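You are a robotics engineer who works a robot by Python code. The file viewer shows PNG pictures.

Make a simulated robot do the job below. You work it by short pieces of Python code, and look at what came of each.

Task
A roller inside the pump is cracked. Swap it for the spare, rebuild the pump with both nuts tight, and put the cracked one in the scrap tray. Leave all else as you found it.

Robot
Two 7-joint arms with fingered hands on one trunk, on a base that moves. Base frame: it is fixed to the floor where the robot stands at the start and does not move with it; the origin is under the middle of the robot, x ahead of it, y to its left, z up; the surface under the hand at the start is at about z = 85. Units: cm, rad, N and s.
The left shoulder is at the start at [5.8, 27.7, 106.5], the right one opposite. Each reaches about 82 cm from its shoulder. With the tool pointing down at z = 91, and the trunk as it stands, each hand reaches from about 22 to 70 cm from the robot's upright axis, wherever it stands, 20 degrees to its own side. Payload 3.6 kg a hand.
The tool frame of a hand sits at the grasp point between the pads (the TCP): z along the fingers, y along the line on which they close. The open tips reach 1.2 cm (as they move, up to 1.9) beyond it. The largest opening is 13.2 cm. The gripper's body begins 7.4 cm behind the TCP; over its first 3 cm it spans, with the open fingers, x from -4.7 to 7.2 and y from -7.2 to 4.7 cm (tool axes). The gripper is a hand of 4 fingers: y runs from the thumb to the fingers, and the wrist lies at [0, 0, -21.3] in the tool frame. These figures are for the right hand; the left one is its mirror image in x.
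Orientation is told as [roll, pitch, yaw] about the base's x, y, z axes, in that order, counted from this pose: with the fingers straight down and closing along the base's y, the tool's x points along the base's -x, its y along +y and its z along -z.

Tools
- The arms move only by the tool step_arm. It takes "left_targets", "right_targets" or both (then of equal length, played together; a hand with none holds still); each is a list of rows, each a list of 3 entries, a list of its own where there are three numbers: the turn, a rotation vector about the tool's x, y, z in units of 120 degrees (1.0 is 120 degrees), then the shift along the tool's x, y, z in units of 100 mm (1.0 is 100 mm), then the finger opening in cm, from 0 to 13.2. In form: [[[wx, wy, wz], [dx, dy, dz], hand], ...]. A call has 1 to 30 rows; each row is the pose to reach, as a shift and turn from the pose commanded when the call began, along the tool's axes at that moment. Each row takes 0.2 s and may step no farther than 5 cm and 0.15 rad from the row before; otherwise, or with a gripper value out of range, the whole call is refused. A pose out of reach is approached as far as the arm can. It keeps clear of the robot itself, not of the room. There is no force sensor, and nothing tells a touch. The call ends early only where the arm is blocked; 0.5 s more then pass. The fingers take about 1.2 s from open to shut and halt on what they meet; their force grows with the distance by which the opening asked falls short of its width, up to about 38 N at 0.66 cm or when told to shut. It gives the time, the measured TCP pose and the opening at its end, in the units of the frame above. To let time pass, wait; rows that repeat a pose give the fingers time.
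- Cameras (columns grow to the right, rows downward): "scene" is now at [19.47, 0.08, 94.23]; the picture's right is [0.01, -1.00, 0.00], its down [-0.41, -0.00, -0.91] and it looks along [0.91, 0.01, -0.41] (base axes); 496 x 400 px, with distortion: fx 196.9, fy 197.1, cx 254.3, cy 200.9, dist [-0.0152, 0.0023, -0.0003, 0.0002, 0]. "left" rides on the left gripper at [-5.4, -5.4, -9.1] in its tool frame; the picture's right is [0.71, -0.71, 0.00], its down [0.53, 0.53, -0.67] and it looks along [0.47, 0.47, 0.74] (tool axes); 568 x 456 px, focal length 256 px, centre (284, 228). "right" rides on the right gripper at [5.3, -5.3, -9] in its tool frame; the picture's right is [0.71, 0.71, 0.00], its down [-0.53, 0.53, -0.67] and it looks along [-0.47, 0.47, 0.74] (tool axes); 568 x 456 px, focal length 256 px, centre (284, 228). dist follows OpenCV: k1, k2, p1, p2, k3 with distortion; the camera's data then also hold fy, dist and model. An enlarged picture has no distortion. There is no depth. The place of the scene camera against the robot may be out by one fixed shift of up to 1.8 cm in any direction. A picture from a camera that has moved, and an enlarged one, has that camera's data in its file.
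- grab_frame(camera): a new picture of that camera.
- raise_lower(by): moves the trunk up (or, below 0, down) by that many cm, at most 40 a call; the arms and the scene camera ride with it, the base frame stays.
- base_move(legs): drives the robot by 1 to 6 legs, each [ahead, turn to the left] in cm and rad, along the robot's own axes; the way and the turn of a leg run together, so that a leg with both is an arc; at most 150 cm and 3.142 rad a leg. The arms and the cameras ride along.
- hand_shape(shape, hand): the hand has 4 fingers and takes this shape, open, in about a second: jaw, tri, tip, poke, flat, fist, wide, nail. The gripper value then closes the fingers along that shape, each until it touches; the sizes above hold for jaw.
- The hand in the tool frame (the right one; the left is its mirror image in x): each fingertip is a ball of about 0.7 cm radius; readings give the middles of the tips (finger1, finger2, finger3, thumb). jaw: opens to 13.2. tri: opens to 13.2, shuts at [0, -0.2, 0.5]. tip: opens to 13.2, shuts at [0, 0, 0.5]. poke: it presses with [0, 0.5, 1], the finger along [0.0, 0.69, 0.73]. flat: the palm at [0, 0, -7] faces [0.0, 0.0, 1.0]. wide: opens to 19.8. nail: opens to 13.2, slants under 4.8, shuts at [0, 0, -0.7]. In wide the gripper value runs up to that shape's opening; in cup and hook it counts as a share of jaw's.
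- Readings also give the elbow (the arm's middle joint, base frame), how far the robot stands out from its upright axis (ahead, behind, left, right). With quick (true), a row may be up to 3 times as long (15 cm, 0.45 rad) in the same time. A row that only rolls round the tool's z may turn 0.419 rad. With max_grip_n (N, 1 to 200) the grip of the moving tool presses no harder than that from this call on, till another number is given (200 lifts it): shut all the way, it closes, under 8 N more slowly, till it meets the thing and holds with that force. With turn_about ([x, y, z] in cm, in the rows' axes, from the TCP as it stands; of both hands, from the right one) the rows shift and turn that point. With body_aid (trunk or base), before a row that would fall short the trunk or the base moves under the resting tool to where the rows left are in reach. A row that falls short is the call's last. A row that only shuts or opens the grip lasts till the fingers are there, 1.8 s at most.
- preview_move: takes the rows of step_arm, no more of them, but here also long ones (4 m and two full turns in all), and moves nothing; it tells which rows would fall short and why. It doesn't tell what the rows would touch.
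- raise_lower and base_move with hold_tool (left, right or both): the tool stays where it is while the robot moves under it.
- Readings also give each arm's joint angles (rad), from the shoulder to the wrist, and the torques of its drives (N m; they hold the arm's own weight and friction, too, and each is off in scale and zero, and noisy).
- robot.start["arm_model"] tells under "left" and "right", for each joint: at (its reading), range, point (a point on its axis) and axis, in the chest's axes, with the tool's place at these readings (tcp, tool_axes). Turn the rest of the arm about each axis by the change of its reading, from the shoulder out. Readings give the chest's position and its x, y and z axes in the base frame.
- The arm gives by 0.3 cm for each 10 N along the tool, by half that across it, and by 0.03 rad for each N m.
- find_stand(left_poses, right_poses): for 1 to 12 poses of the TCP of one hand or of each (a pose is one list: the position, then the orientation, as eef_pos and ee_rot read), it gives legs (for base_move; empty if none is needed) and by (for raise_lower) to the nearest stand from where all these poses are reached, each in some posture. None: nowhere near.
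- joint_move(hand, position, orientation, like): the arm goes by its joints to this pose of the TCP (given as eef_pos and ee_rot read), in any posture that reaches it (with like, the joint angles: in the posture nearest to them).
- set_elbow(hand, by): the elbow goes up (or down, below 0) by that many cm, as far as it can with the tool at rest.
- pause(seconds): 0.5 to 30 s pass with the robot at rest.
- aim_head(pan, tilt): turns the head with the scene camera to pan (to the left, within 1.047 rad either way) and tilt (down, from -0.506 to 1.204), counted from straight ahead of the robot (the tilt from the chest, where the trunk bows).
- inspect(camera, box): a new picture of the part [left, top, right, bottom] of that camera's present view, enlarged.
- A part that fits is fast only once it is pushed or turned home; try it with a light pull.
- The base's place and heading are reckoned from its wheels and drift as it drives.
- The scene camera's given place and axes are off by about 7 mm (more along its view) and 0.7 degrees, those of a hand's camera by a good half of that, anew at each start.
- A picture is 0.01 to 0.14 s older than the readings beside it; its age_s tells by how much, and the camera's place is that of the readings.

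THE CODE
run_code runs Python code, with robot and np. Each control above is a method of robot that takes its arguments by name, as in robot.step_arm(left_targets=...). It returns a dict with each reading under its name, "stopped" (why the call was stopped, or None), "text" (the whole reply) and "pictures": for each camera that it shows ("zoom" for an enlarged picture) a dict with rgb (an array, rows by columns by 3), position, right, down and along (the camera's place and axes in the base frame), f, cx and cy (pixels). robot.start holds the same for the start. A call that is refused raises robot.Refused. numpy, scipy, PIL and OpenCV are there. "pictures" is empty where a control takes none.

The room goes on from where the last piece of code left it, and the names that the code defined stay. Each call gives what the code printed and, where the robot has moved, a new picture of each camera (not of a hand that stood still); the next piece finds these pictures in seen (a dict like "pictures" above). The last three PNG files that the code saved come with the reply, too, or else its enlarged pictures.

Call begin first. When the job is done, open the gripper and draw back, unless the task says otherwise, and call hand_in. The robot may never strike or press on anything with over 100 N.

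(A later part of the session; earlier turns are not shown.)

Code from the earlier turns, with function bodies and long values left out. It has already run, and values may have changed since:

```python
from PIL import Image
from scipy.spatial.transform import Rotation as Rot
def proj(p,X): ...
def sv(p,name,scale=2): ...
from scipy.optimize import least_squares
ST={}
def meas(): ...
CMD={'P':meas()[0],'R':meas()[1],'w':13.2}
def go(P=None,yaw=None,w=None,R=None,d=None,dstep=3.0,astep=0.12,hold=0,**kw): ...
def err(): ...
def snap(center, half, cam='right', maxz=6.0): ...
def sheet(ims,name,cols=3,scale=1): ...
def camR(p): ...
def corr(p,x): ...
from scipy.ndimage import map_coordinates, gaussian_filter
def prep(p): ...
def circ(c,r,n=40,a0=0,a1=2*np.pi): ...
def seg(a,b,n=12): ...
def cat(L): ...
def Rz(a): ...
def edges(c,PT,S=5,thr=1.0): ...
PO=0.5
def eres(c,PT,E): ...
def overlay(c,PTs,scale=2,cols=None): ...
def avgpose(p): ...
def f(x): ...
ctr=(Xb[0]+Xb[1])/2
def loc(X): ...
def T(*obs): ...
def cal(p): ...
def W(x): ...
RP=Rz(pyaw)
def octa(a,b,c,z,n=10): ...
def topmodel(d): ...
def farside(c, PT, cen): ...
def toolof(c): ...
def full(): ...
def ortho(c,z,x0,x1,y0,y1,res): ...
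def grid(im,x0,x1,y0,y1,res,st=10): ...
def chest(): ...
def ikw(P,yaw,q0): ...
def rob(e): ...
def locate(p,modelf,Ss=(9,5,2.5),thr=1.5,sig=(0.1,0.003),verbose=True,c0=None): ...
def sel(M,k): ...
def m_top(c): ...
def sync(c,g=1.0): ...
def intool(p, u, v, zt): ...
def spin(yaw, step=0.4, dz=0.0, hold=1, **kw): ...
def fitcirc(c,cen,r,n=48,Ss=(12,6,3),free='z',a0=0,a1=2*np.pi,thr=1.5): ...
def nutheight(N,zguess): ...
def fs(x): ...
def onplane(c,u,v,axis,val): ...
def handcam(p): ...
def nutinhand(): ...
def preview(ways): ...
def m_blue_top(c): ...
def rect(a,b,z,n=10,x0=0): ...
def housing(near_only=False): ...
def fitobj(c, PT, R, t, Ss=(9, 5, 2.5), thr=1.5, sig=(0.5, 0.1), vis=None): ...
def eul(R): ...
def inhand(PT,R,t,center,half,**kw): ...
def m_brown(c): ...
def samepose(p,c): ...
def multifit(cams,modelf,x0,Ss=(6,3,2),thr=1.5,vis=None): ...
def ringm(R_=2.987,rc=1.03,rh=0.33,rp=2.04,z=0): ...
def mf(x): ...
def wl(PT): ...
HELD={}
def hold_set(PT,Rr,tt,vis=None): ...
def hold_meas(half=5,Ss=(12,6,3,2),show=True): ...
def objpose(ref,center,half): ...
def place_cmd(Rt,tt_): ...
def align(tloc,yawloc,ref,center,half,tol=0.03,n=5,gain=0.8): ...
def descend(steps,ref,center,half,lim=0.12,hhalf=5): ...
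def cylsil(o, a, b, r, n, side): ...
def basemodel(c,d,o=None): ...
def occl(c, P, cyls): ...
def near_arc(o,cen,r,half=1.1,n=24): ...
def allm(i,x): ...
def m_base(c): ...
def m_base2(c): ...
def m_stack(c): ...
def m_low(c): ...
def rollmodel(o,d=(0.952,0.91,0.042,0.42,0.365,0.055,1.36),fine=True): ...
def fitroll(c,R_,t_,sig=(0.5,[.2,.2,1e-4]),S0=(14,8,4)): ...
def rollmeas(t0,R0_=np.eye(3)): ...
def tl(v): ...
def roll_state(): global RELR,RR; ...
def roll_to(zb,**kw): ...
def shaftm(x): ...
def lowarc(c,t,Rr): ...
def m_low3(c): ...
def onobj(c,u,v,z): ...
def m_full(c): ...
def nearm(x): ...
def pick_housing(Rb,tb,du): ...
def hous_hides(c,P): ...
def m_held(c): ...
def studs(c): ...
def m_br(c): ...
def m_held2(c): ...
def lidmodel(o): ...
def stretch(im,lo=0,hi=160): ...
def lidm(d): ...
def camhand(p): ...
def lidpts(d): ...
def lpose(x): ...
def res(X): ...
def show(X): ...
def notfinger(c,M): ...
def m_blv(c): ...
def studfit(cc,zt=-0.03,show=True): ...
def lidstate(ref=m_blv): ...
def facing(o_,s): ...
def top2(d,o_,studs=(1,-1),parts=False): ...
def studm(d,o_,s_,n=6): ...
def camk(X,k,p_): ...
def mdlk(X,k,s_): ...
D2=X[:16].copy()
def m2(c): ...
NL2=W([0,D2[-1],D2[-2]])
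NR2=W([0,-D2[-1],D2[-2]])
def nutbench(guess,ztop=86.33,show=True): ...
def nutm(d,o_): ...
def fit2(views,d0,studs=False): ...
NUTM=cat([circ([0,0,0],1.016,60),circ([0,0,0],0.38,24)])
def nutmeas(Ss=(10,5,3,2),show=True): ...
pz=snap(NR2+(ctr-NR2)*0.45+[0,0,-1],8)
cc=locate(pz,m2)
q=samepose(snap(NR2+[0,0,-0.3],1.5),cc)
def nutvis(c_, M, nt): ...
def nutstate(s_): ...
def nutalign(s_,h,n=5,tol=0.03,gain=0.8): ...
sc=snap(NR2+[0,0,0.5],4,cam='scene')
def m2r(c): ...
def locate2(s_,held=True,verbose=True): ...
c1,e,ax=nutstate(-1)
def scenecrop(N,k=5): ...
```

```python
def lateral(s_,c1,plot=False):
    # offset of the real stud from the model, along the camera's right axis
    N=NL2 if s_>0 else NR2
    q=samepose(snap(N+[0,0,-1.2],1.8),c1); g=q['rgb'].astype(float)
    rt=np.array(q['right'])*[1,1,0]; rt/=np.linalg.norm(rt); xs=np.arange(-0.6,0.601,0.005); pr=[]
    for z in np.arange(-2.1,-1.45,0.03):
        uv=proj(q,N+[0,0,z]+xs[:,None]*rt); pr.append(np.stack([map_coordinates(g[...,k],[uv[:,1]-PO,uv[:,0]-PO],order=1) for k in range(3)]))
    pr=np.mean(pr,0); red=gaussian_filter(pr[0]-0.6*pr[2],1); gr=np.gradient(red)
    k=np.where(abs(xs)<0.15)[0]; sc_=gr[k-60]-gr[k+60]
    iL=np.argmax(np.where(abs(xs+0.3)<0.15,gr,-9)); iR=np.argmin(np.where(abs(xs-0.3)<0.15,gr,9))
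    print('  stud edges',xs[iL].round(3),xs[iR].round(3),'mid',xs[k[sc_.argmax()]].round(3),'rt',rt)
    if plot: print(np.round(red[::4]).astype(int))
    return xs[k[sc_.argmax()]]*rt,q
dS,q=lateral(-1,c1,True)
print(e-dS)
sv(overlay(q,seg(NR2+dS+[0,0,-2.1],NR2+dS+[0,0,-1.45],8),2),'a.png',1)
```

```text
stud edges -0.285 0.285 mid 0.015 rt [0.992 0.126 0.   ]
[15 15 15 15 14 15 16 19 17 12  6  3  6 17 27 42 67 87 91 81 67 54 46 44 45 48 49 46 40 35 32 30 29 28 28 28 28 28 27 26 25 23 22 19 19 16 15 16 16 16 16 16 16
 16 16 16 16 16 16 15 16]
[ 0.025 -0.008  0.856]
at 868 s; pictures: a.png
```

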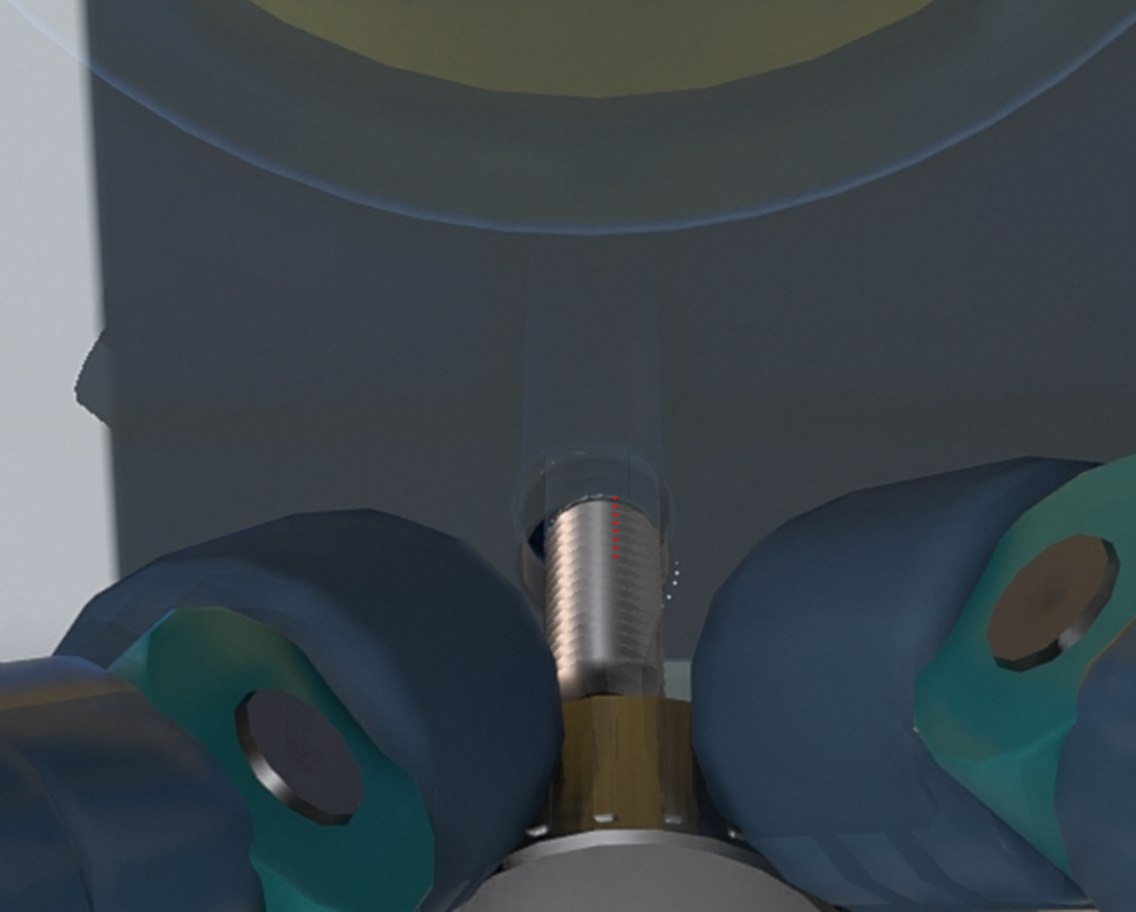

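```python
def lateral(s_,c1,zr=(-1.3,-0.95)):
    N=NL2 if s_>0 else NR2
    q=samepose(snap(N+[0,0,-1.2],1.8),c1); g=q['rgb'].astype(float)
    rt=np.array(q['right'])*[1,1,0]; rt/=np.linalg.norm(rt); xs=np.arange(-0.6,0.601,0.005); pr=[]
    for z in np.arange(*zr,0.02):
        uv=proj(q,N+[0,0,z]+xs[:,None]*rt); pr.append(np.stack([map_coordinates(g[...,k],[uv[:,1]-PO,uv[:,0]-PO],order=1) for k in range(3)]))
    pr=np.mean(pr,0); red=gaussian_filter(pr[0]-0.6*pr[2],1); gr=np.gradient(red)
    k=np.where(abs(xs)<0.15)[0]; sc_=gr[k-60]-gr[k+60]
    iL=np.argmax(np.where(abs(xs+0.3)<0.15,gr,-9)); iR=np.argmin(np.where(abs(xs-0.3)<0.15,gr,9))
    m_=xs[k[sc_.argmax()]]
    print('  stud edges',xs[iL].round(3),xs[iR].round(3),'mid',m_.round(3))
    return m_*rt,overlay(q,[seg(N+(m_+k_)*rt+[0,0,zr[0]],N+(m_+k_)*rt+[0,0,zr[1]],4) for k_ in(-.3,.3)],1)
dS,im=lateral(-1,c1)
go(d=[-0.085,0,-0.55],dstep=0.2,hold=2)
c1,e,ax=nutstate(-1); dS,im2=lateral(-1,c1,(-1.5,-1.25)); print(e-dS)
sheet([im,im2,scenecrop(NR2,3)],'a.png',3,1)
```

```text
stud edges -0.285 0.245 mid 0.02
  loc2 inl 83/155 med 0.31 | stud 2 med 1.32 toolerr [-0.081 -0.081  0.004] [-0.073  0.    -0.044 -0.001 -0.002  0.005]
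  nut bottom vs stud tip [-0.01  -0.052  0.343] axis [ 0.004 -0.007] top z 99.990 inhand [-0.05   0.159  0.133] 78
  stud edges -0.265 0.295 mid 0.04
[-0.05  -0.057  0.343]
at 870 s; pictures: scene, right, a.png
```

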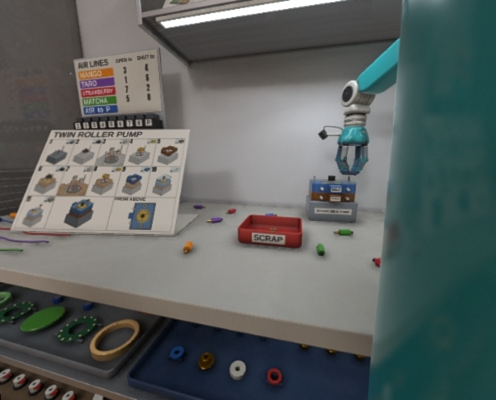

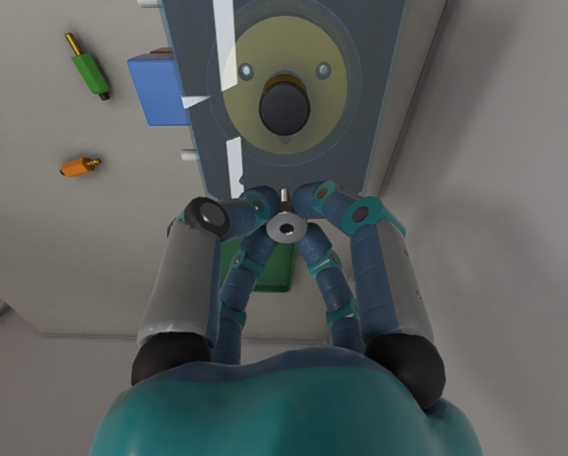

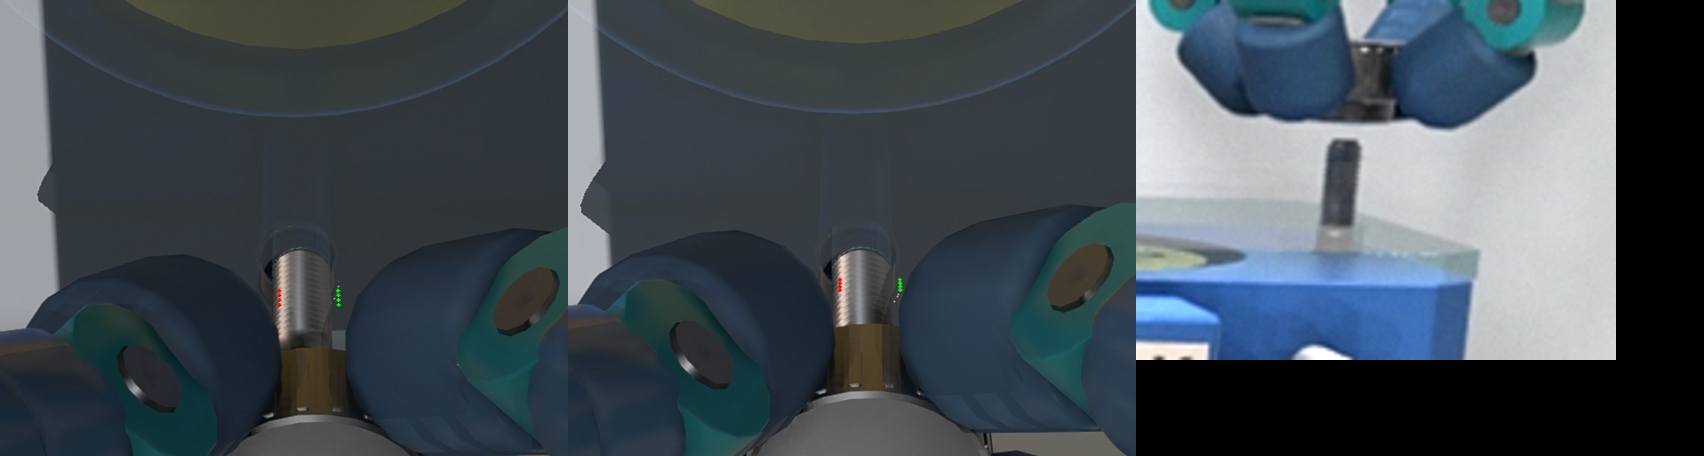

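```python
t_start=HELD['t'].copy()
ims=[]
for k,dz in enumerate([0.25,0.2,0.2,0.25]):
    go(d=[0,0.04 if k==0 else 0,-dz],dstep=0.1,hold=2)
    c1,e,ax=nutstate(-1); ims.append(HELD['im'])
    if np.linalg.norm(HELD['t']-t_start)>0.13 or np.abs(ax[:2]).max()>0.04: print('contact');break
sheet(ims+[scenecrop(NR2,3)],'a.png',3,1)
```

```text
loc2 inl 80/153 med 0.32 | stud 0 med 0.00 toolerr [-0.151  0.004  0.047] [-0.004  0.078  0.08  -0.002 -0.002  0.003]
  nut bottom vs stud tip [-0.077  0.072  0.141] axis [-0.001 -0.004] top z 99.788 inhand [-0.05   0.154  0.127] 78
  loc2 inl 82/153 med 0.32 | stud 0 med 0.00 toolerr [-0.084  0.008  0.008] [-0.029  0.081  0.059 -0.001 -0.003  0.004]
  nut bottom vs stud tip [-0.018  0.065 -0.087] axis [-0.009  0.02 ] top z 99.560 inhand [-0.044  0.124  0.116] 76
  loc2 inl 78/152 med 0.33 | stud 0 med 0.00 toolerr [-0.174 -0.049  0.005] [-0.045  0.017  0.023 -0.001 -0.003  0.003]
  nut bottom vs stud tip [-0.076  0.023 -0.325] axis [-0.026 -0.013] top z 99.322 inhand [-0.062  0.15   0.151] 78
  loc2 inl 79/151 med 0.33 | stud 0 med 0.00 toolerr [-0.113 -0.036 -0.009] [ 0.058  0.044  0.054 -0.002 -0.002  0.005]
  nut bottom vs stud tip [-0.034  0.028 -0.578] axis [-0.002  0.008] top z 99.069 inhand [-0.039  0.149  0.14 ] 78
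at 876 s; pictures: scene, right, a.png
```

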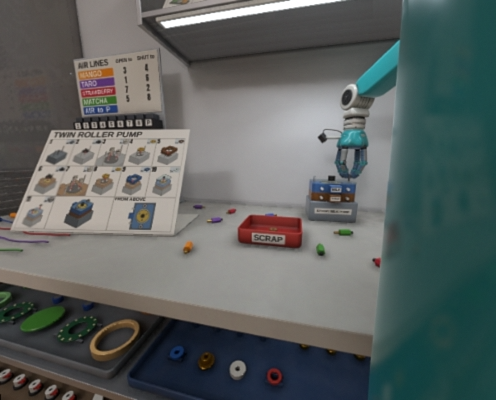

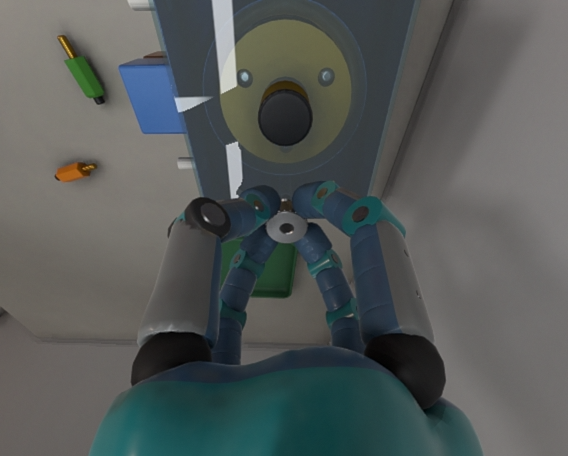

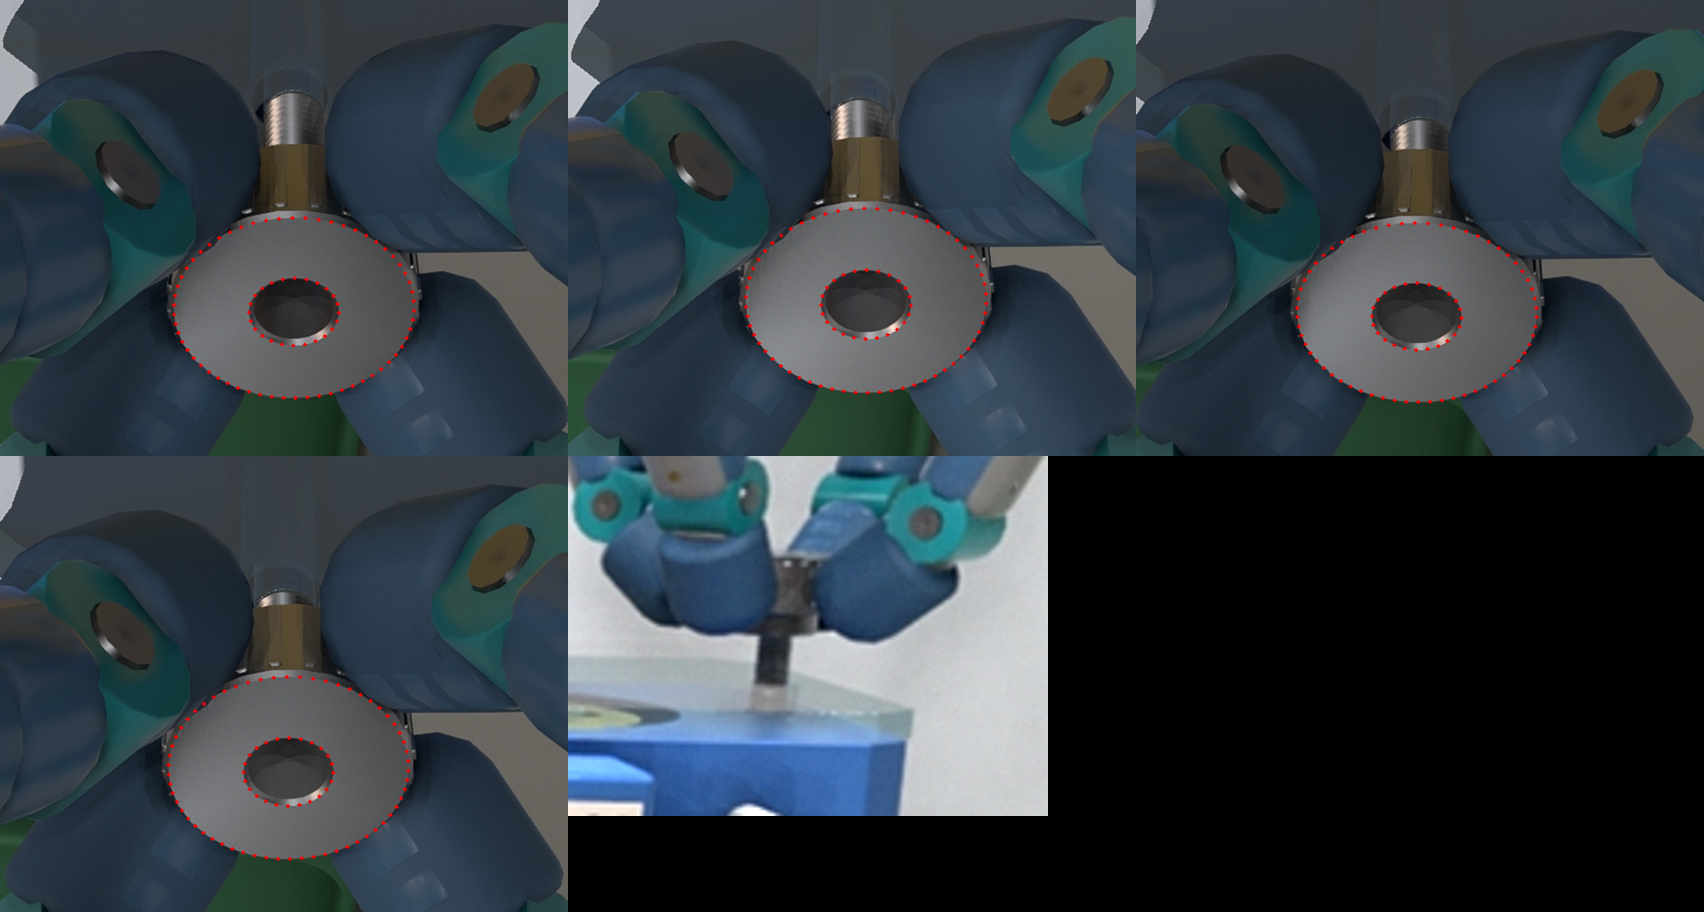

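```python
ims=[]
for k,dz in enumerate([0.3,0.2,0.12]):
    go(d=[0.02 if k==0 else 0,0,-dz],dstep=0.1,hold=2)
    c1,e,ax=nutstate(-1); ims.append(HELD['im'])
    if np.linalg.norm(HELD['t']-t_start)>0.13 or np.abs(ax[:2]).max()>0.05: print('contact');break
sheet(ims+[scenecrop(NR2,3)],'a.png',2,1.3); print(CMD['P'],meas()[0])
```

```text
loc2 inl 76/151 med 0.33 | stud 0 med 0.00 toolerr [-0.165 -0.048  0.027] [-0.068  0.07  -0.031 -0.002 -0.003  0.003]
  nut bottom vs stud tip [-0.07   0.015 -0.857] axis [0.    0.005] top z 98.791 inhand [-0.042  0.151  0.155] 79
  loc2 inl 72/149 med 0.33 | stud 0 med 0.00 toolerr [-0.124 -0.047  0.028] [-0.004  0.006 -0.047 -0.001 -0.002  0.003]
  nut bottom vs stud tip [-0.028  0.004 -1.036] axis [0.008 0.004] top z 98.612 inhand [-0.046  0.169  0.135] 76
  loc2 inl 73/149 med 0.39 | stud 0 med 0.00 toolerr [-0.139 -0.074 -0.003] [-0.029  0.007  0.024 -0.001 -0.002  0.003]
  nut bottom vs stud tip [-0.033 -0.042 -1.164] axis [0.001 0.005] top z 98.484 inhand [-0.06   0.18   0.112] 76
[ 84.053 -13.592  98.6  ] [ 84.   -13.69  98.62]
at 880 s; pictures: scene, right, a.png
```

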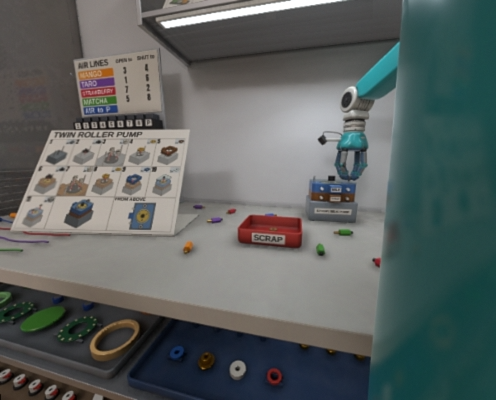

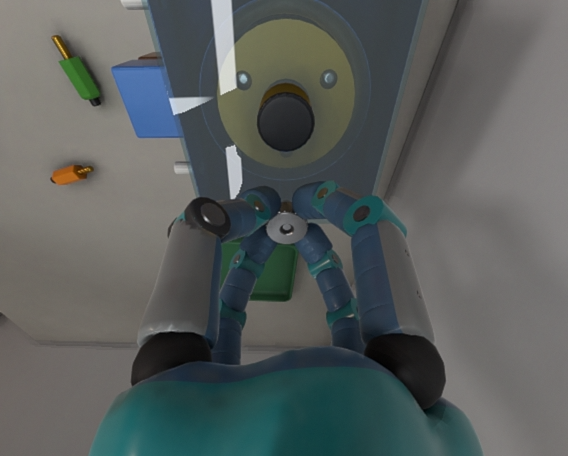

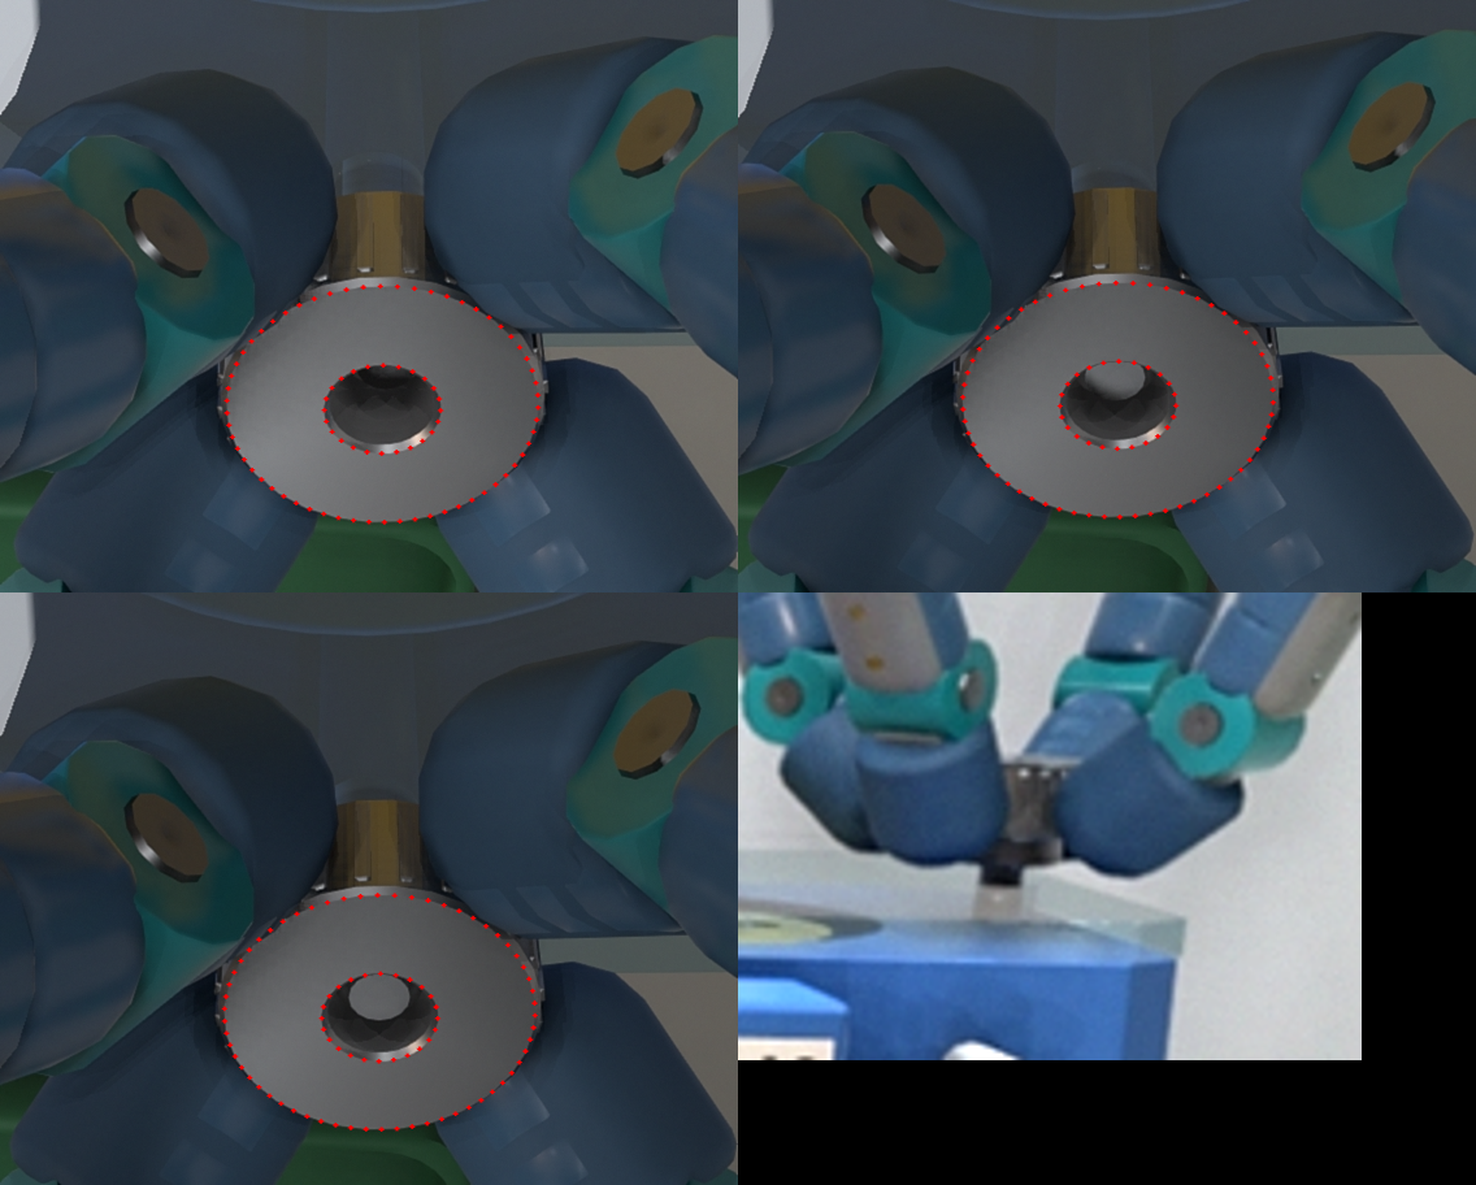

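```python
def nutgap(s_,guess,show=True):
    # height of the stud tip over the nut's top face; nut centre relative to the hand
    p_=snap(CMD['P']+[0,0,-0.3],2); prep(p_); c_=handcam(p_)
    N=NL2 if s_>0 else NR2
    P0=np.array([CMD['P'][0],CMD['P'][1],N[2]-guess])
    x1,n1=fitcirc(c_,P0,1.03,free='xy',Ss=(45,25,12),n=60)
    x2,n2=fitcirc(c_,x1[:3],0.37,free='xy',Ss=(12,6),n=40)
    Rr_,tt_,n_,M_=fitobj(c_,NUTM,np.eye(3),x2[:3],Ss=(6,3,2),thr=1.0,sig=(0.15,np.array([0.02,0.02,0.1])))
    best=None
    g=c_['g']; a=np.linspace(0,2*np.pi,40,endpoint=False); ring=np.stack([np.cos(a),np.sin(a),0*a],1)
    rt=np.array(c_['right'])*[1,1,0]; rt/=np.linalg.norm(rt)
    for dz in np.arange(-0.3,0.2,0.005):
        for dx in np.arange(-0.05,0.051,0.01):
            v=[]
            for r_ in (0.188,0.212):
                uv=proj(c_,tt_+Rr_[:,2]*dz+dx*rt+r_*ring); v.append(map_coordinates(g[1],[uv[:,1]-PO,uv[:,0]-PO],order=1))
            sc_=np.clip(np.abs(v[0]-v[1]),0,15).mean()
            if best is None or sc_>best[0]: best=(sc_,dz,dx)
    x3,n3=fitcirc(c_,tt_+Rr_[:,2]*best[1]+best[2]*rt,0.2,free='xy',Ss=(3,2),n=30)
    # read the tip's place as a height on the nut's axis
    uv=proj(c_,x3[:3])[0]; zz=np.arange(-0.4,0.3,0.001); vv=proj(c_,tt_+zz[:,None]*Rr_[:,2])[:,1]; dz=zz[np.argmin(abs(vv-uv[1]))]
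    im=overlay(c_,[M_,circ(x3[:3],0.2,20)],1)
    if show: print('  tip over nut top %.3f'%dz,'nut-hand',tt_-CMD['P'],'axis',Rr_[:2,2],n_,n3)
    return dz,tt_-CMD['P'],im
go(w=3.4,hold=1)
go([*(CMD['P'][:2]+[0.06,-0.06]),98.62],yaw=-2.3,hold=2)
g0,o0,im0=nutgap(-1,-0.19)
spin(0.84,hold=2)
g1,o1,im1=nutgap(-1,-0.19)
print(CMD['P'],meas()[0])
sheet([im0,im1],'a.png',2,1.4)
```

```text
tip over nut top -0.211 nut-hand [ 0.077 -0.132 -0.084] axis [0.002 0.002] 80 26
  tip over nut top -0.208 nut-hand [-0.005 -0.089 -0.044] axis [ 0.003 -0.005] 79 30
[ 84.113 -13.652  98.62 ] [ 83.95 -13.74  98.57]
at 885 s; pictures: scene, right, a.png
```

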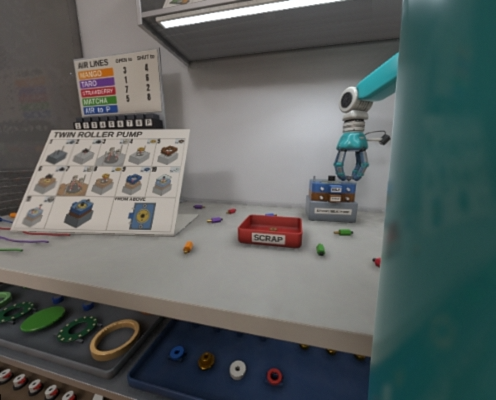

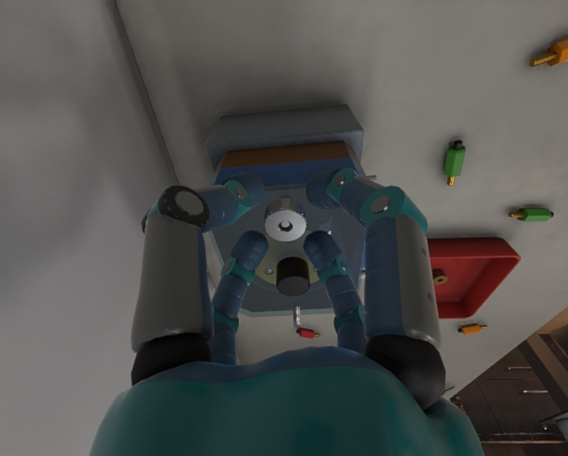

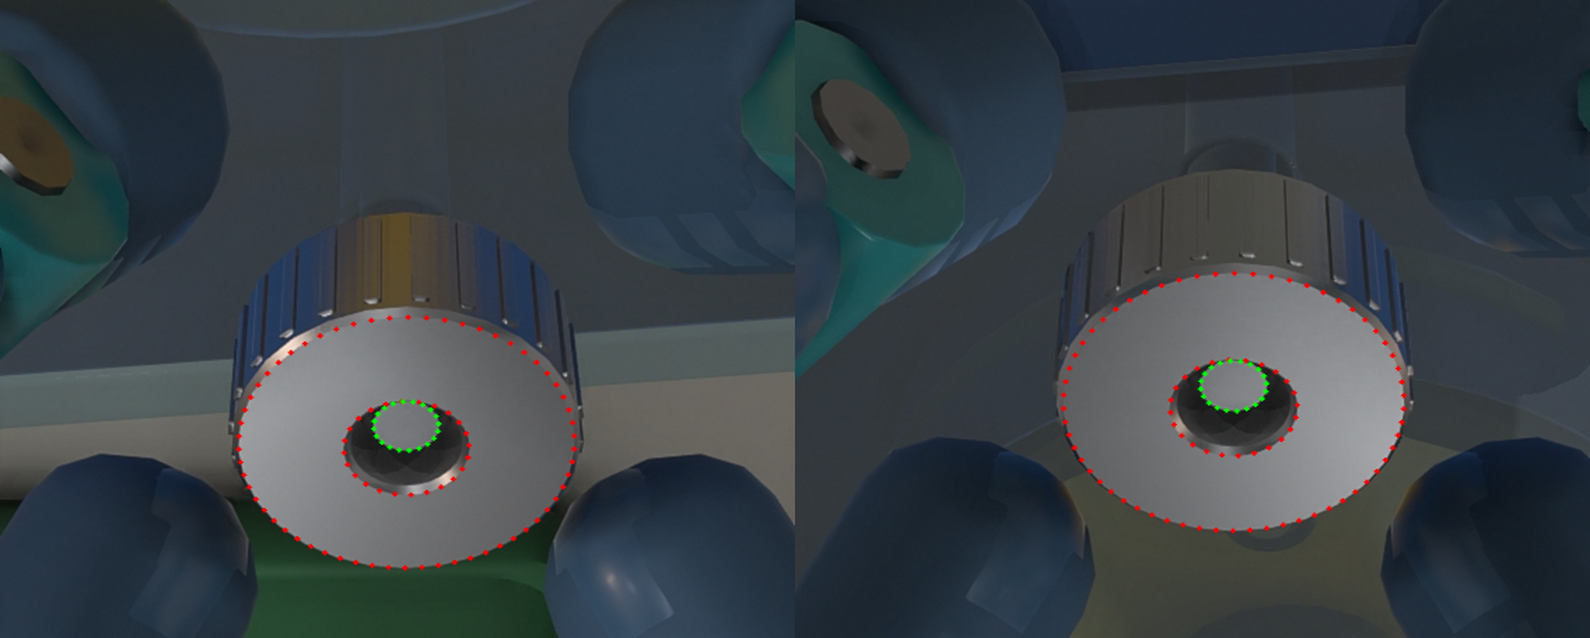

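```python
go(d=[0.04,-0.11,0.06],hold=1)
def halfturn(s_,gprev,force=4,y0=0.84,y1=-2.3,step=0.3,follow=0.05):
    go(w=0,max_grip_n=force,hold=1); w0=ST['right_width']
    spin(y1,step=step,dz=-follow,hold=2)
    w1=ST['right_width']; e_=err()
    go(w=3.4,hold=1)
    g,o,im=nutgap(s_,gprev+0.05)
    print('   w',w0,w1,'err',e_,'z',CMD['P'][2])
    return g,o,im
g,o_,im=halfturn(-1,-0.21)
sv(im,'a.png',1.5)
```

```text
tip over nut top -0.164 nut-hand [ 0.021 -0.088 -0.213] axis [-0.001 -0.002] 82 30
   w 1.16 1.2 err (array([-0.143, -0.028,  0.01 ]), array([-0.002,  0.002, -0.006])) z 98.63000000000001
at 894 s; pictures: scene, right, a.png
```

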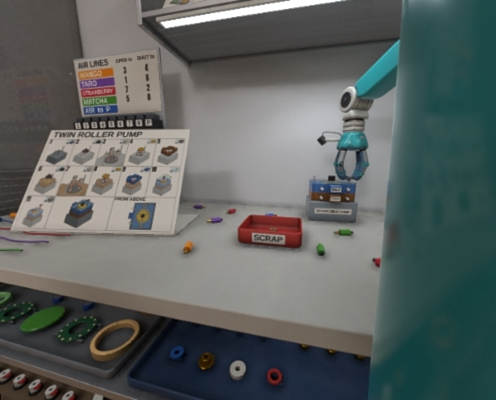

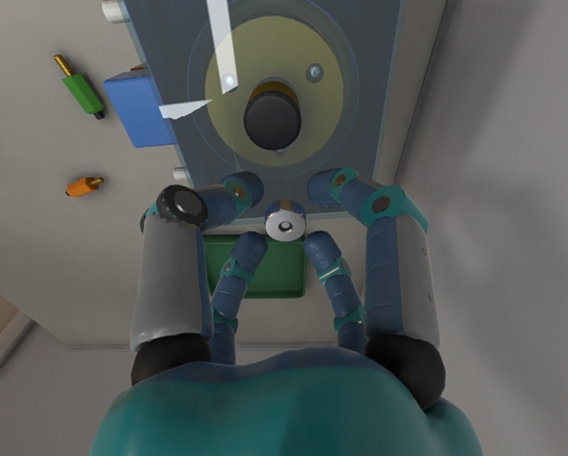

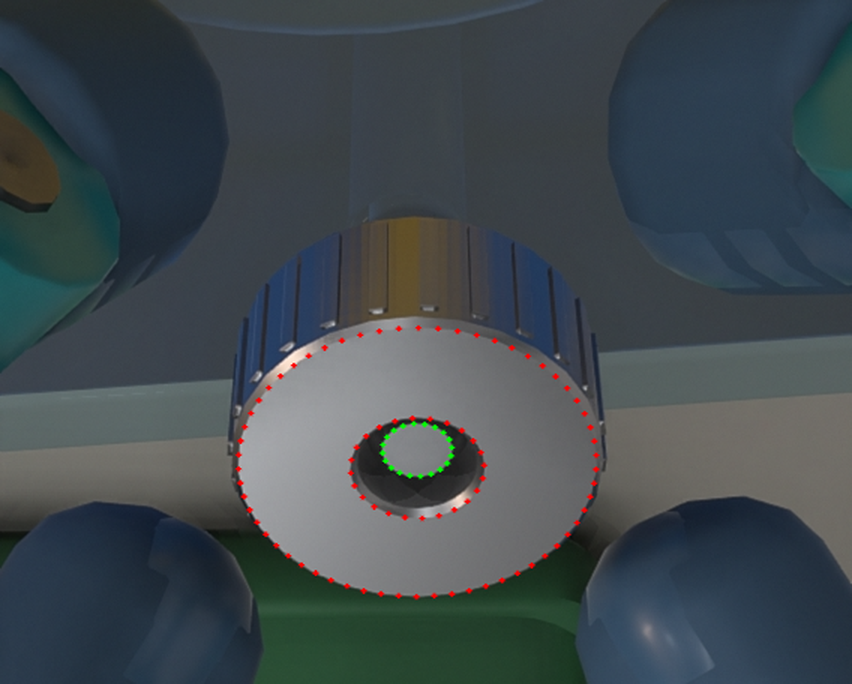

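```python
ims=[]
for k in range(4):
    spin(0.84,hold=1)
    gp=g
    g,o_,im=halfturn(-1,g); ims.append(im)
    if g-gp<0.03: print('no advance');break
sheet(ims,'a.png',2,1.2)
```

```text
tip over nut top -0.114 nut-hand [ 0.033 -0.054 -0.238] axis [0.    0.001] 83 30
   w 1.31 1.19 err (array([-0.153, -0.018,  0.07 ]), array([-0.002, -0.002,  0.   ])) z 98.58000000000001
  tip over nut top -0.063 nut-hand [ 0.009 -0.073 -0.198] axis [0.002 0.   ] 82 30
   w 1.4 1.47 err (array([-0.233, -0.168, -0.01 ]), array([-0.003, -0.002, -0.004])) z 98.53000000000002
  tip over nut top -0.013 nut-hand [ 0.002 -0.084 -0.211] axis [-0.001 -0.   ] 82 30
   w 1.38 1.25 err (array([-0.233, -0.138, -0.   ]), array([-0.003,  0.001, -0.002])) z 98.48000000000002
  tip over nut top 0.038 nut-hand [-0.061  0.001 -0.195] axis [-0.     0.003] 80 30
   w 1.27 1.09 err (array([-0.033, -0.038,  0.01 ]), array([0.002, 0.001, 0.002])) z 98.43000000000002
at 939 s; pictures: scene, a.png
```

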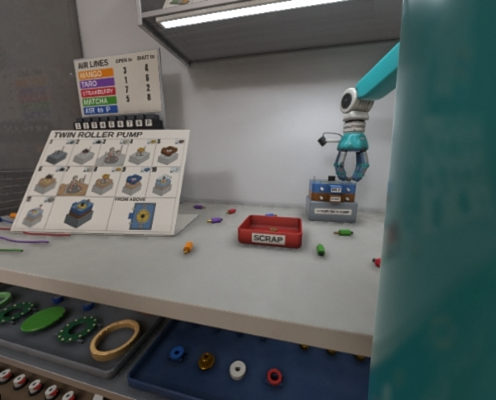

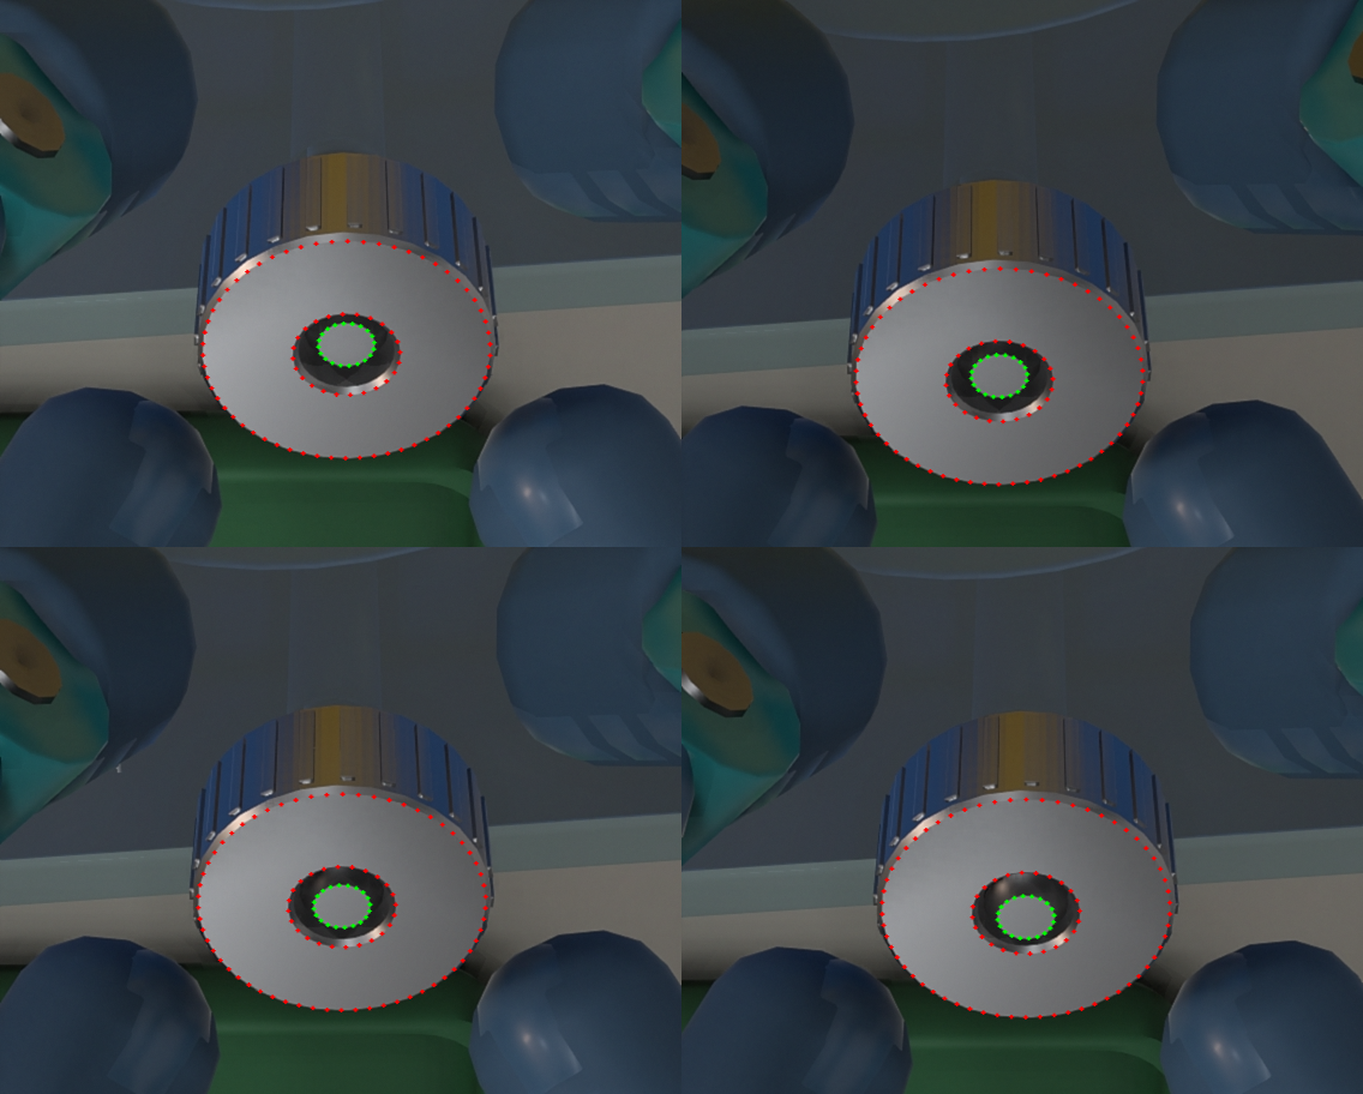

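```python
CR=CMD['P'].copy()
go(d=[0,0,3.8],dstep=1.0)
spin(-0.7)
go([73.5,2.1,102.2],dstep=2.5)
go([73.5,2.1,90.0],dstep=2.0,hold=3)
dz=err()[0][2]
x_,xh,im=nutbench([73.5,2.1],86.3-dz); sv(im,'a.png',1); print(err())
```

```text
nut [73.476  1.955 86.29   1.06 ] 35 hole [73.504  1.969 86.29   0.381] 30
(array([ 0.  , -0.05,  0.01]), array([-0.001, -0.001, -0.005]))
at 946 s; pictures: scene, right, a.png
```

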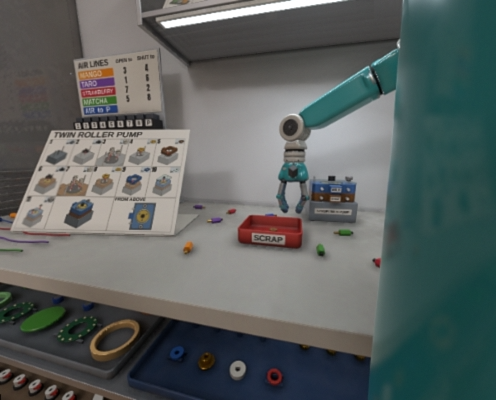

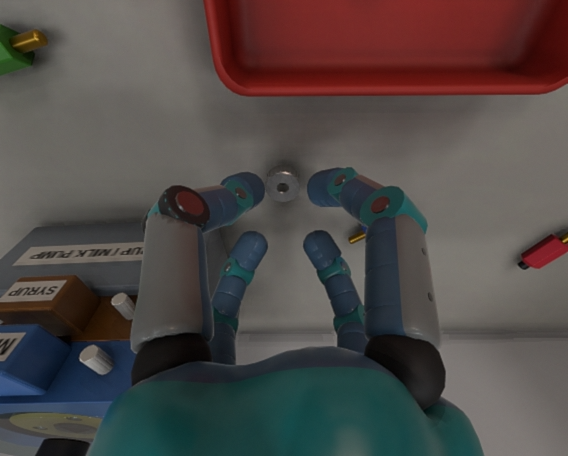

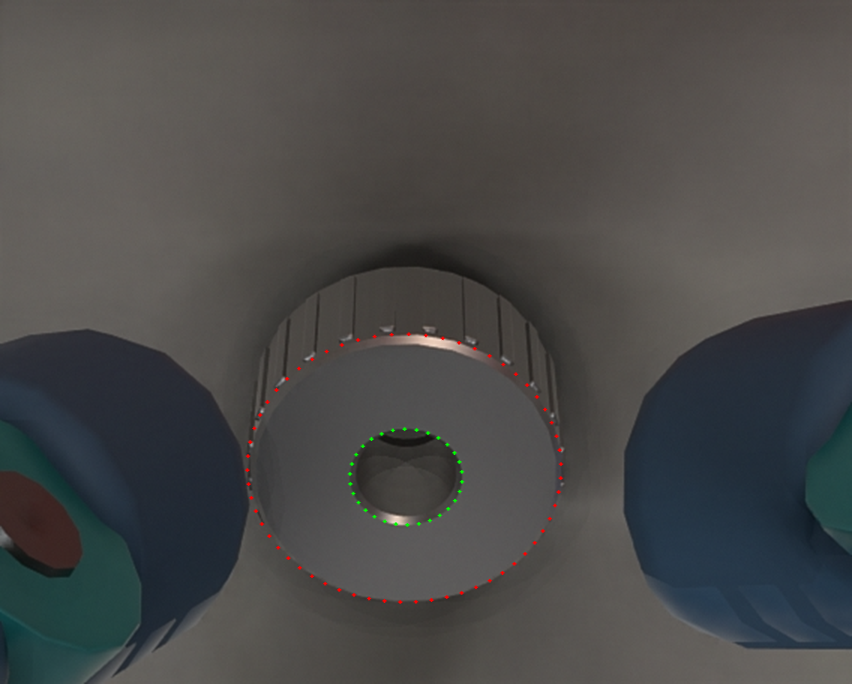

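```python
go([xh[0],xh[1],87.6],dstep=0.8,w=3.3,hold=2)
dz=err()[0][2]
x_,xh,im=nutbench(x_,86.3-dz)
go([xh[0]-0.03,xh[1]-0.03,86.45-dz],dstep=0.4,hold=2)
print(meas()[0],err())
x_,xh,im2=nutbench(x_,86.3-err()[0][2])
sheet([im,im2],'a.png',2,1); print(CMD['P'])
```

```text
nut [73.478  1.924 86.31   1.06 ] 28 hole [73.481  1.919 86.31   0.343] 24
[73.45  1.74 86.31] (array([-0.001, -0.149, -0.15 ]), array([-0.001, -0.001, -0.005]))
nut [73.348  1.941 86.45   1.06 ] 20 hole [73.344  1.965 86.45   0.339] 22
[73.451  1.889 86.46 ]
at 948 s; pictures: scene, right, a.png
```

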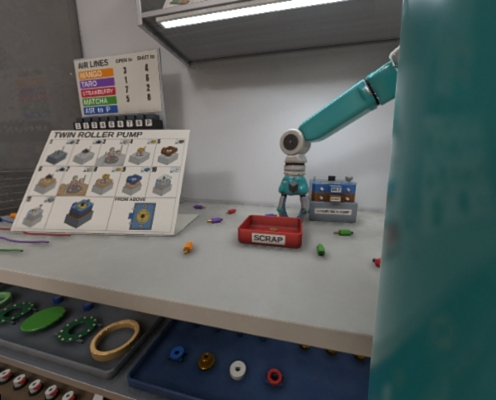

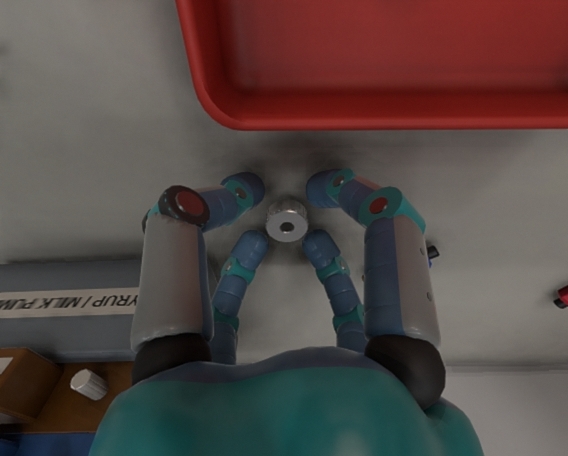

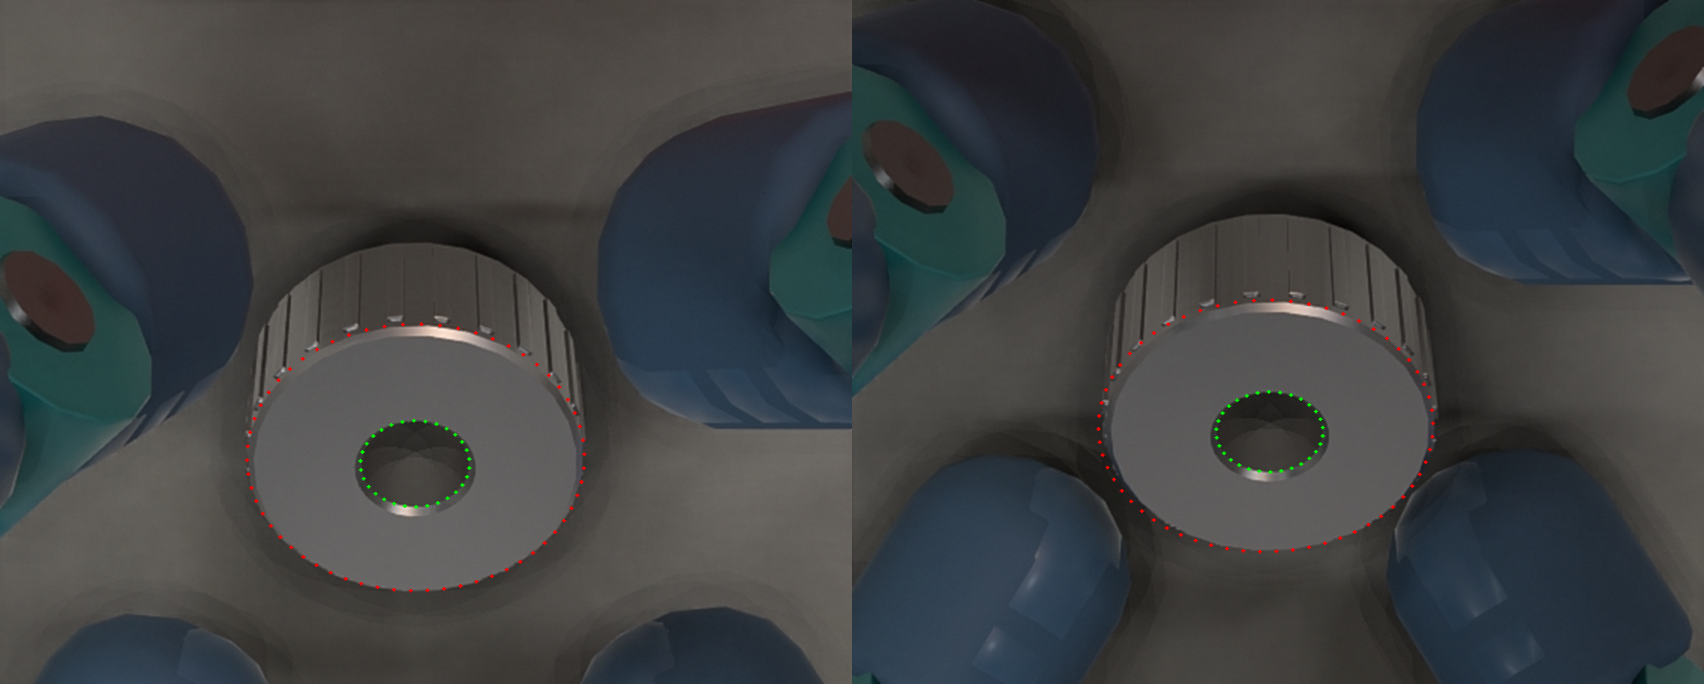

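```python
go(w=0,max_grip_n=4,hold=1); print(ST['right_width'],meas()[0])
go(d=[0,0,0.5],dstep=0.25); go(d=[0,0,4.5],dstep=1.0,hold=2); print(ST['right_width'],meas()[0])
hold_set(NUTM,np.eye(3),CMD['P']+np.array([0.14,0.078,-0.16]))
nutmeas(Ss=(25,12,6,3,2));nutmeas(); im0=HELD['im']
if HELD['n']>60:
    go([73.5,2.0,102.0],dstep=2.0)
    go([*NL2[:2],102.0],dstep=2.0)
    spin(0.92,step=0.3,hold=2)
    c1,e,ax=nutstate(1)
    sheet([im0,HELD['im']]+c1['ims'],'a.png',2,1.4)
else: sv(im0,'a.png',2)
```

```text
1.36 [73.45  1.74 86.33]
1.3 [73.47  1.9  91.34]
  nut in hand [ 0.038  0.05  -0.088] axis [0.002 0.012 1.   ] n 82
  nut in hand [ 0.038  0.05  -0.088] axis [0.002 0.012 1.   ] n 82
  loc2 inl 92/171 med 0.31 | stud 48 med 0.30 toolerr [-0.13  -0.012 -0.041] [-0.001  0.072 -0.009 -0.     0.001  0.001]
  nut bottom vs stud tip [-0.165  0.015  2.234] axis [-0.001 -0.003] top z 101.882 inhand [0.004 0.042 0.078] 83
at 957 s; pictures: scene, right, a.png
```

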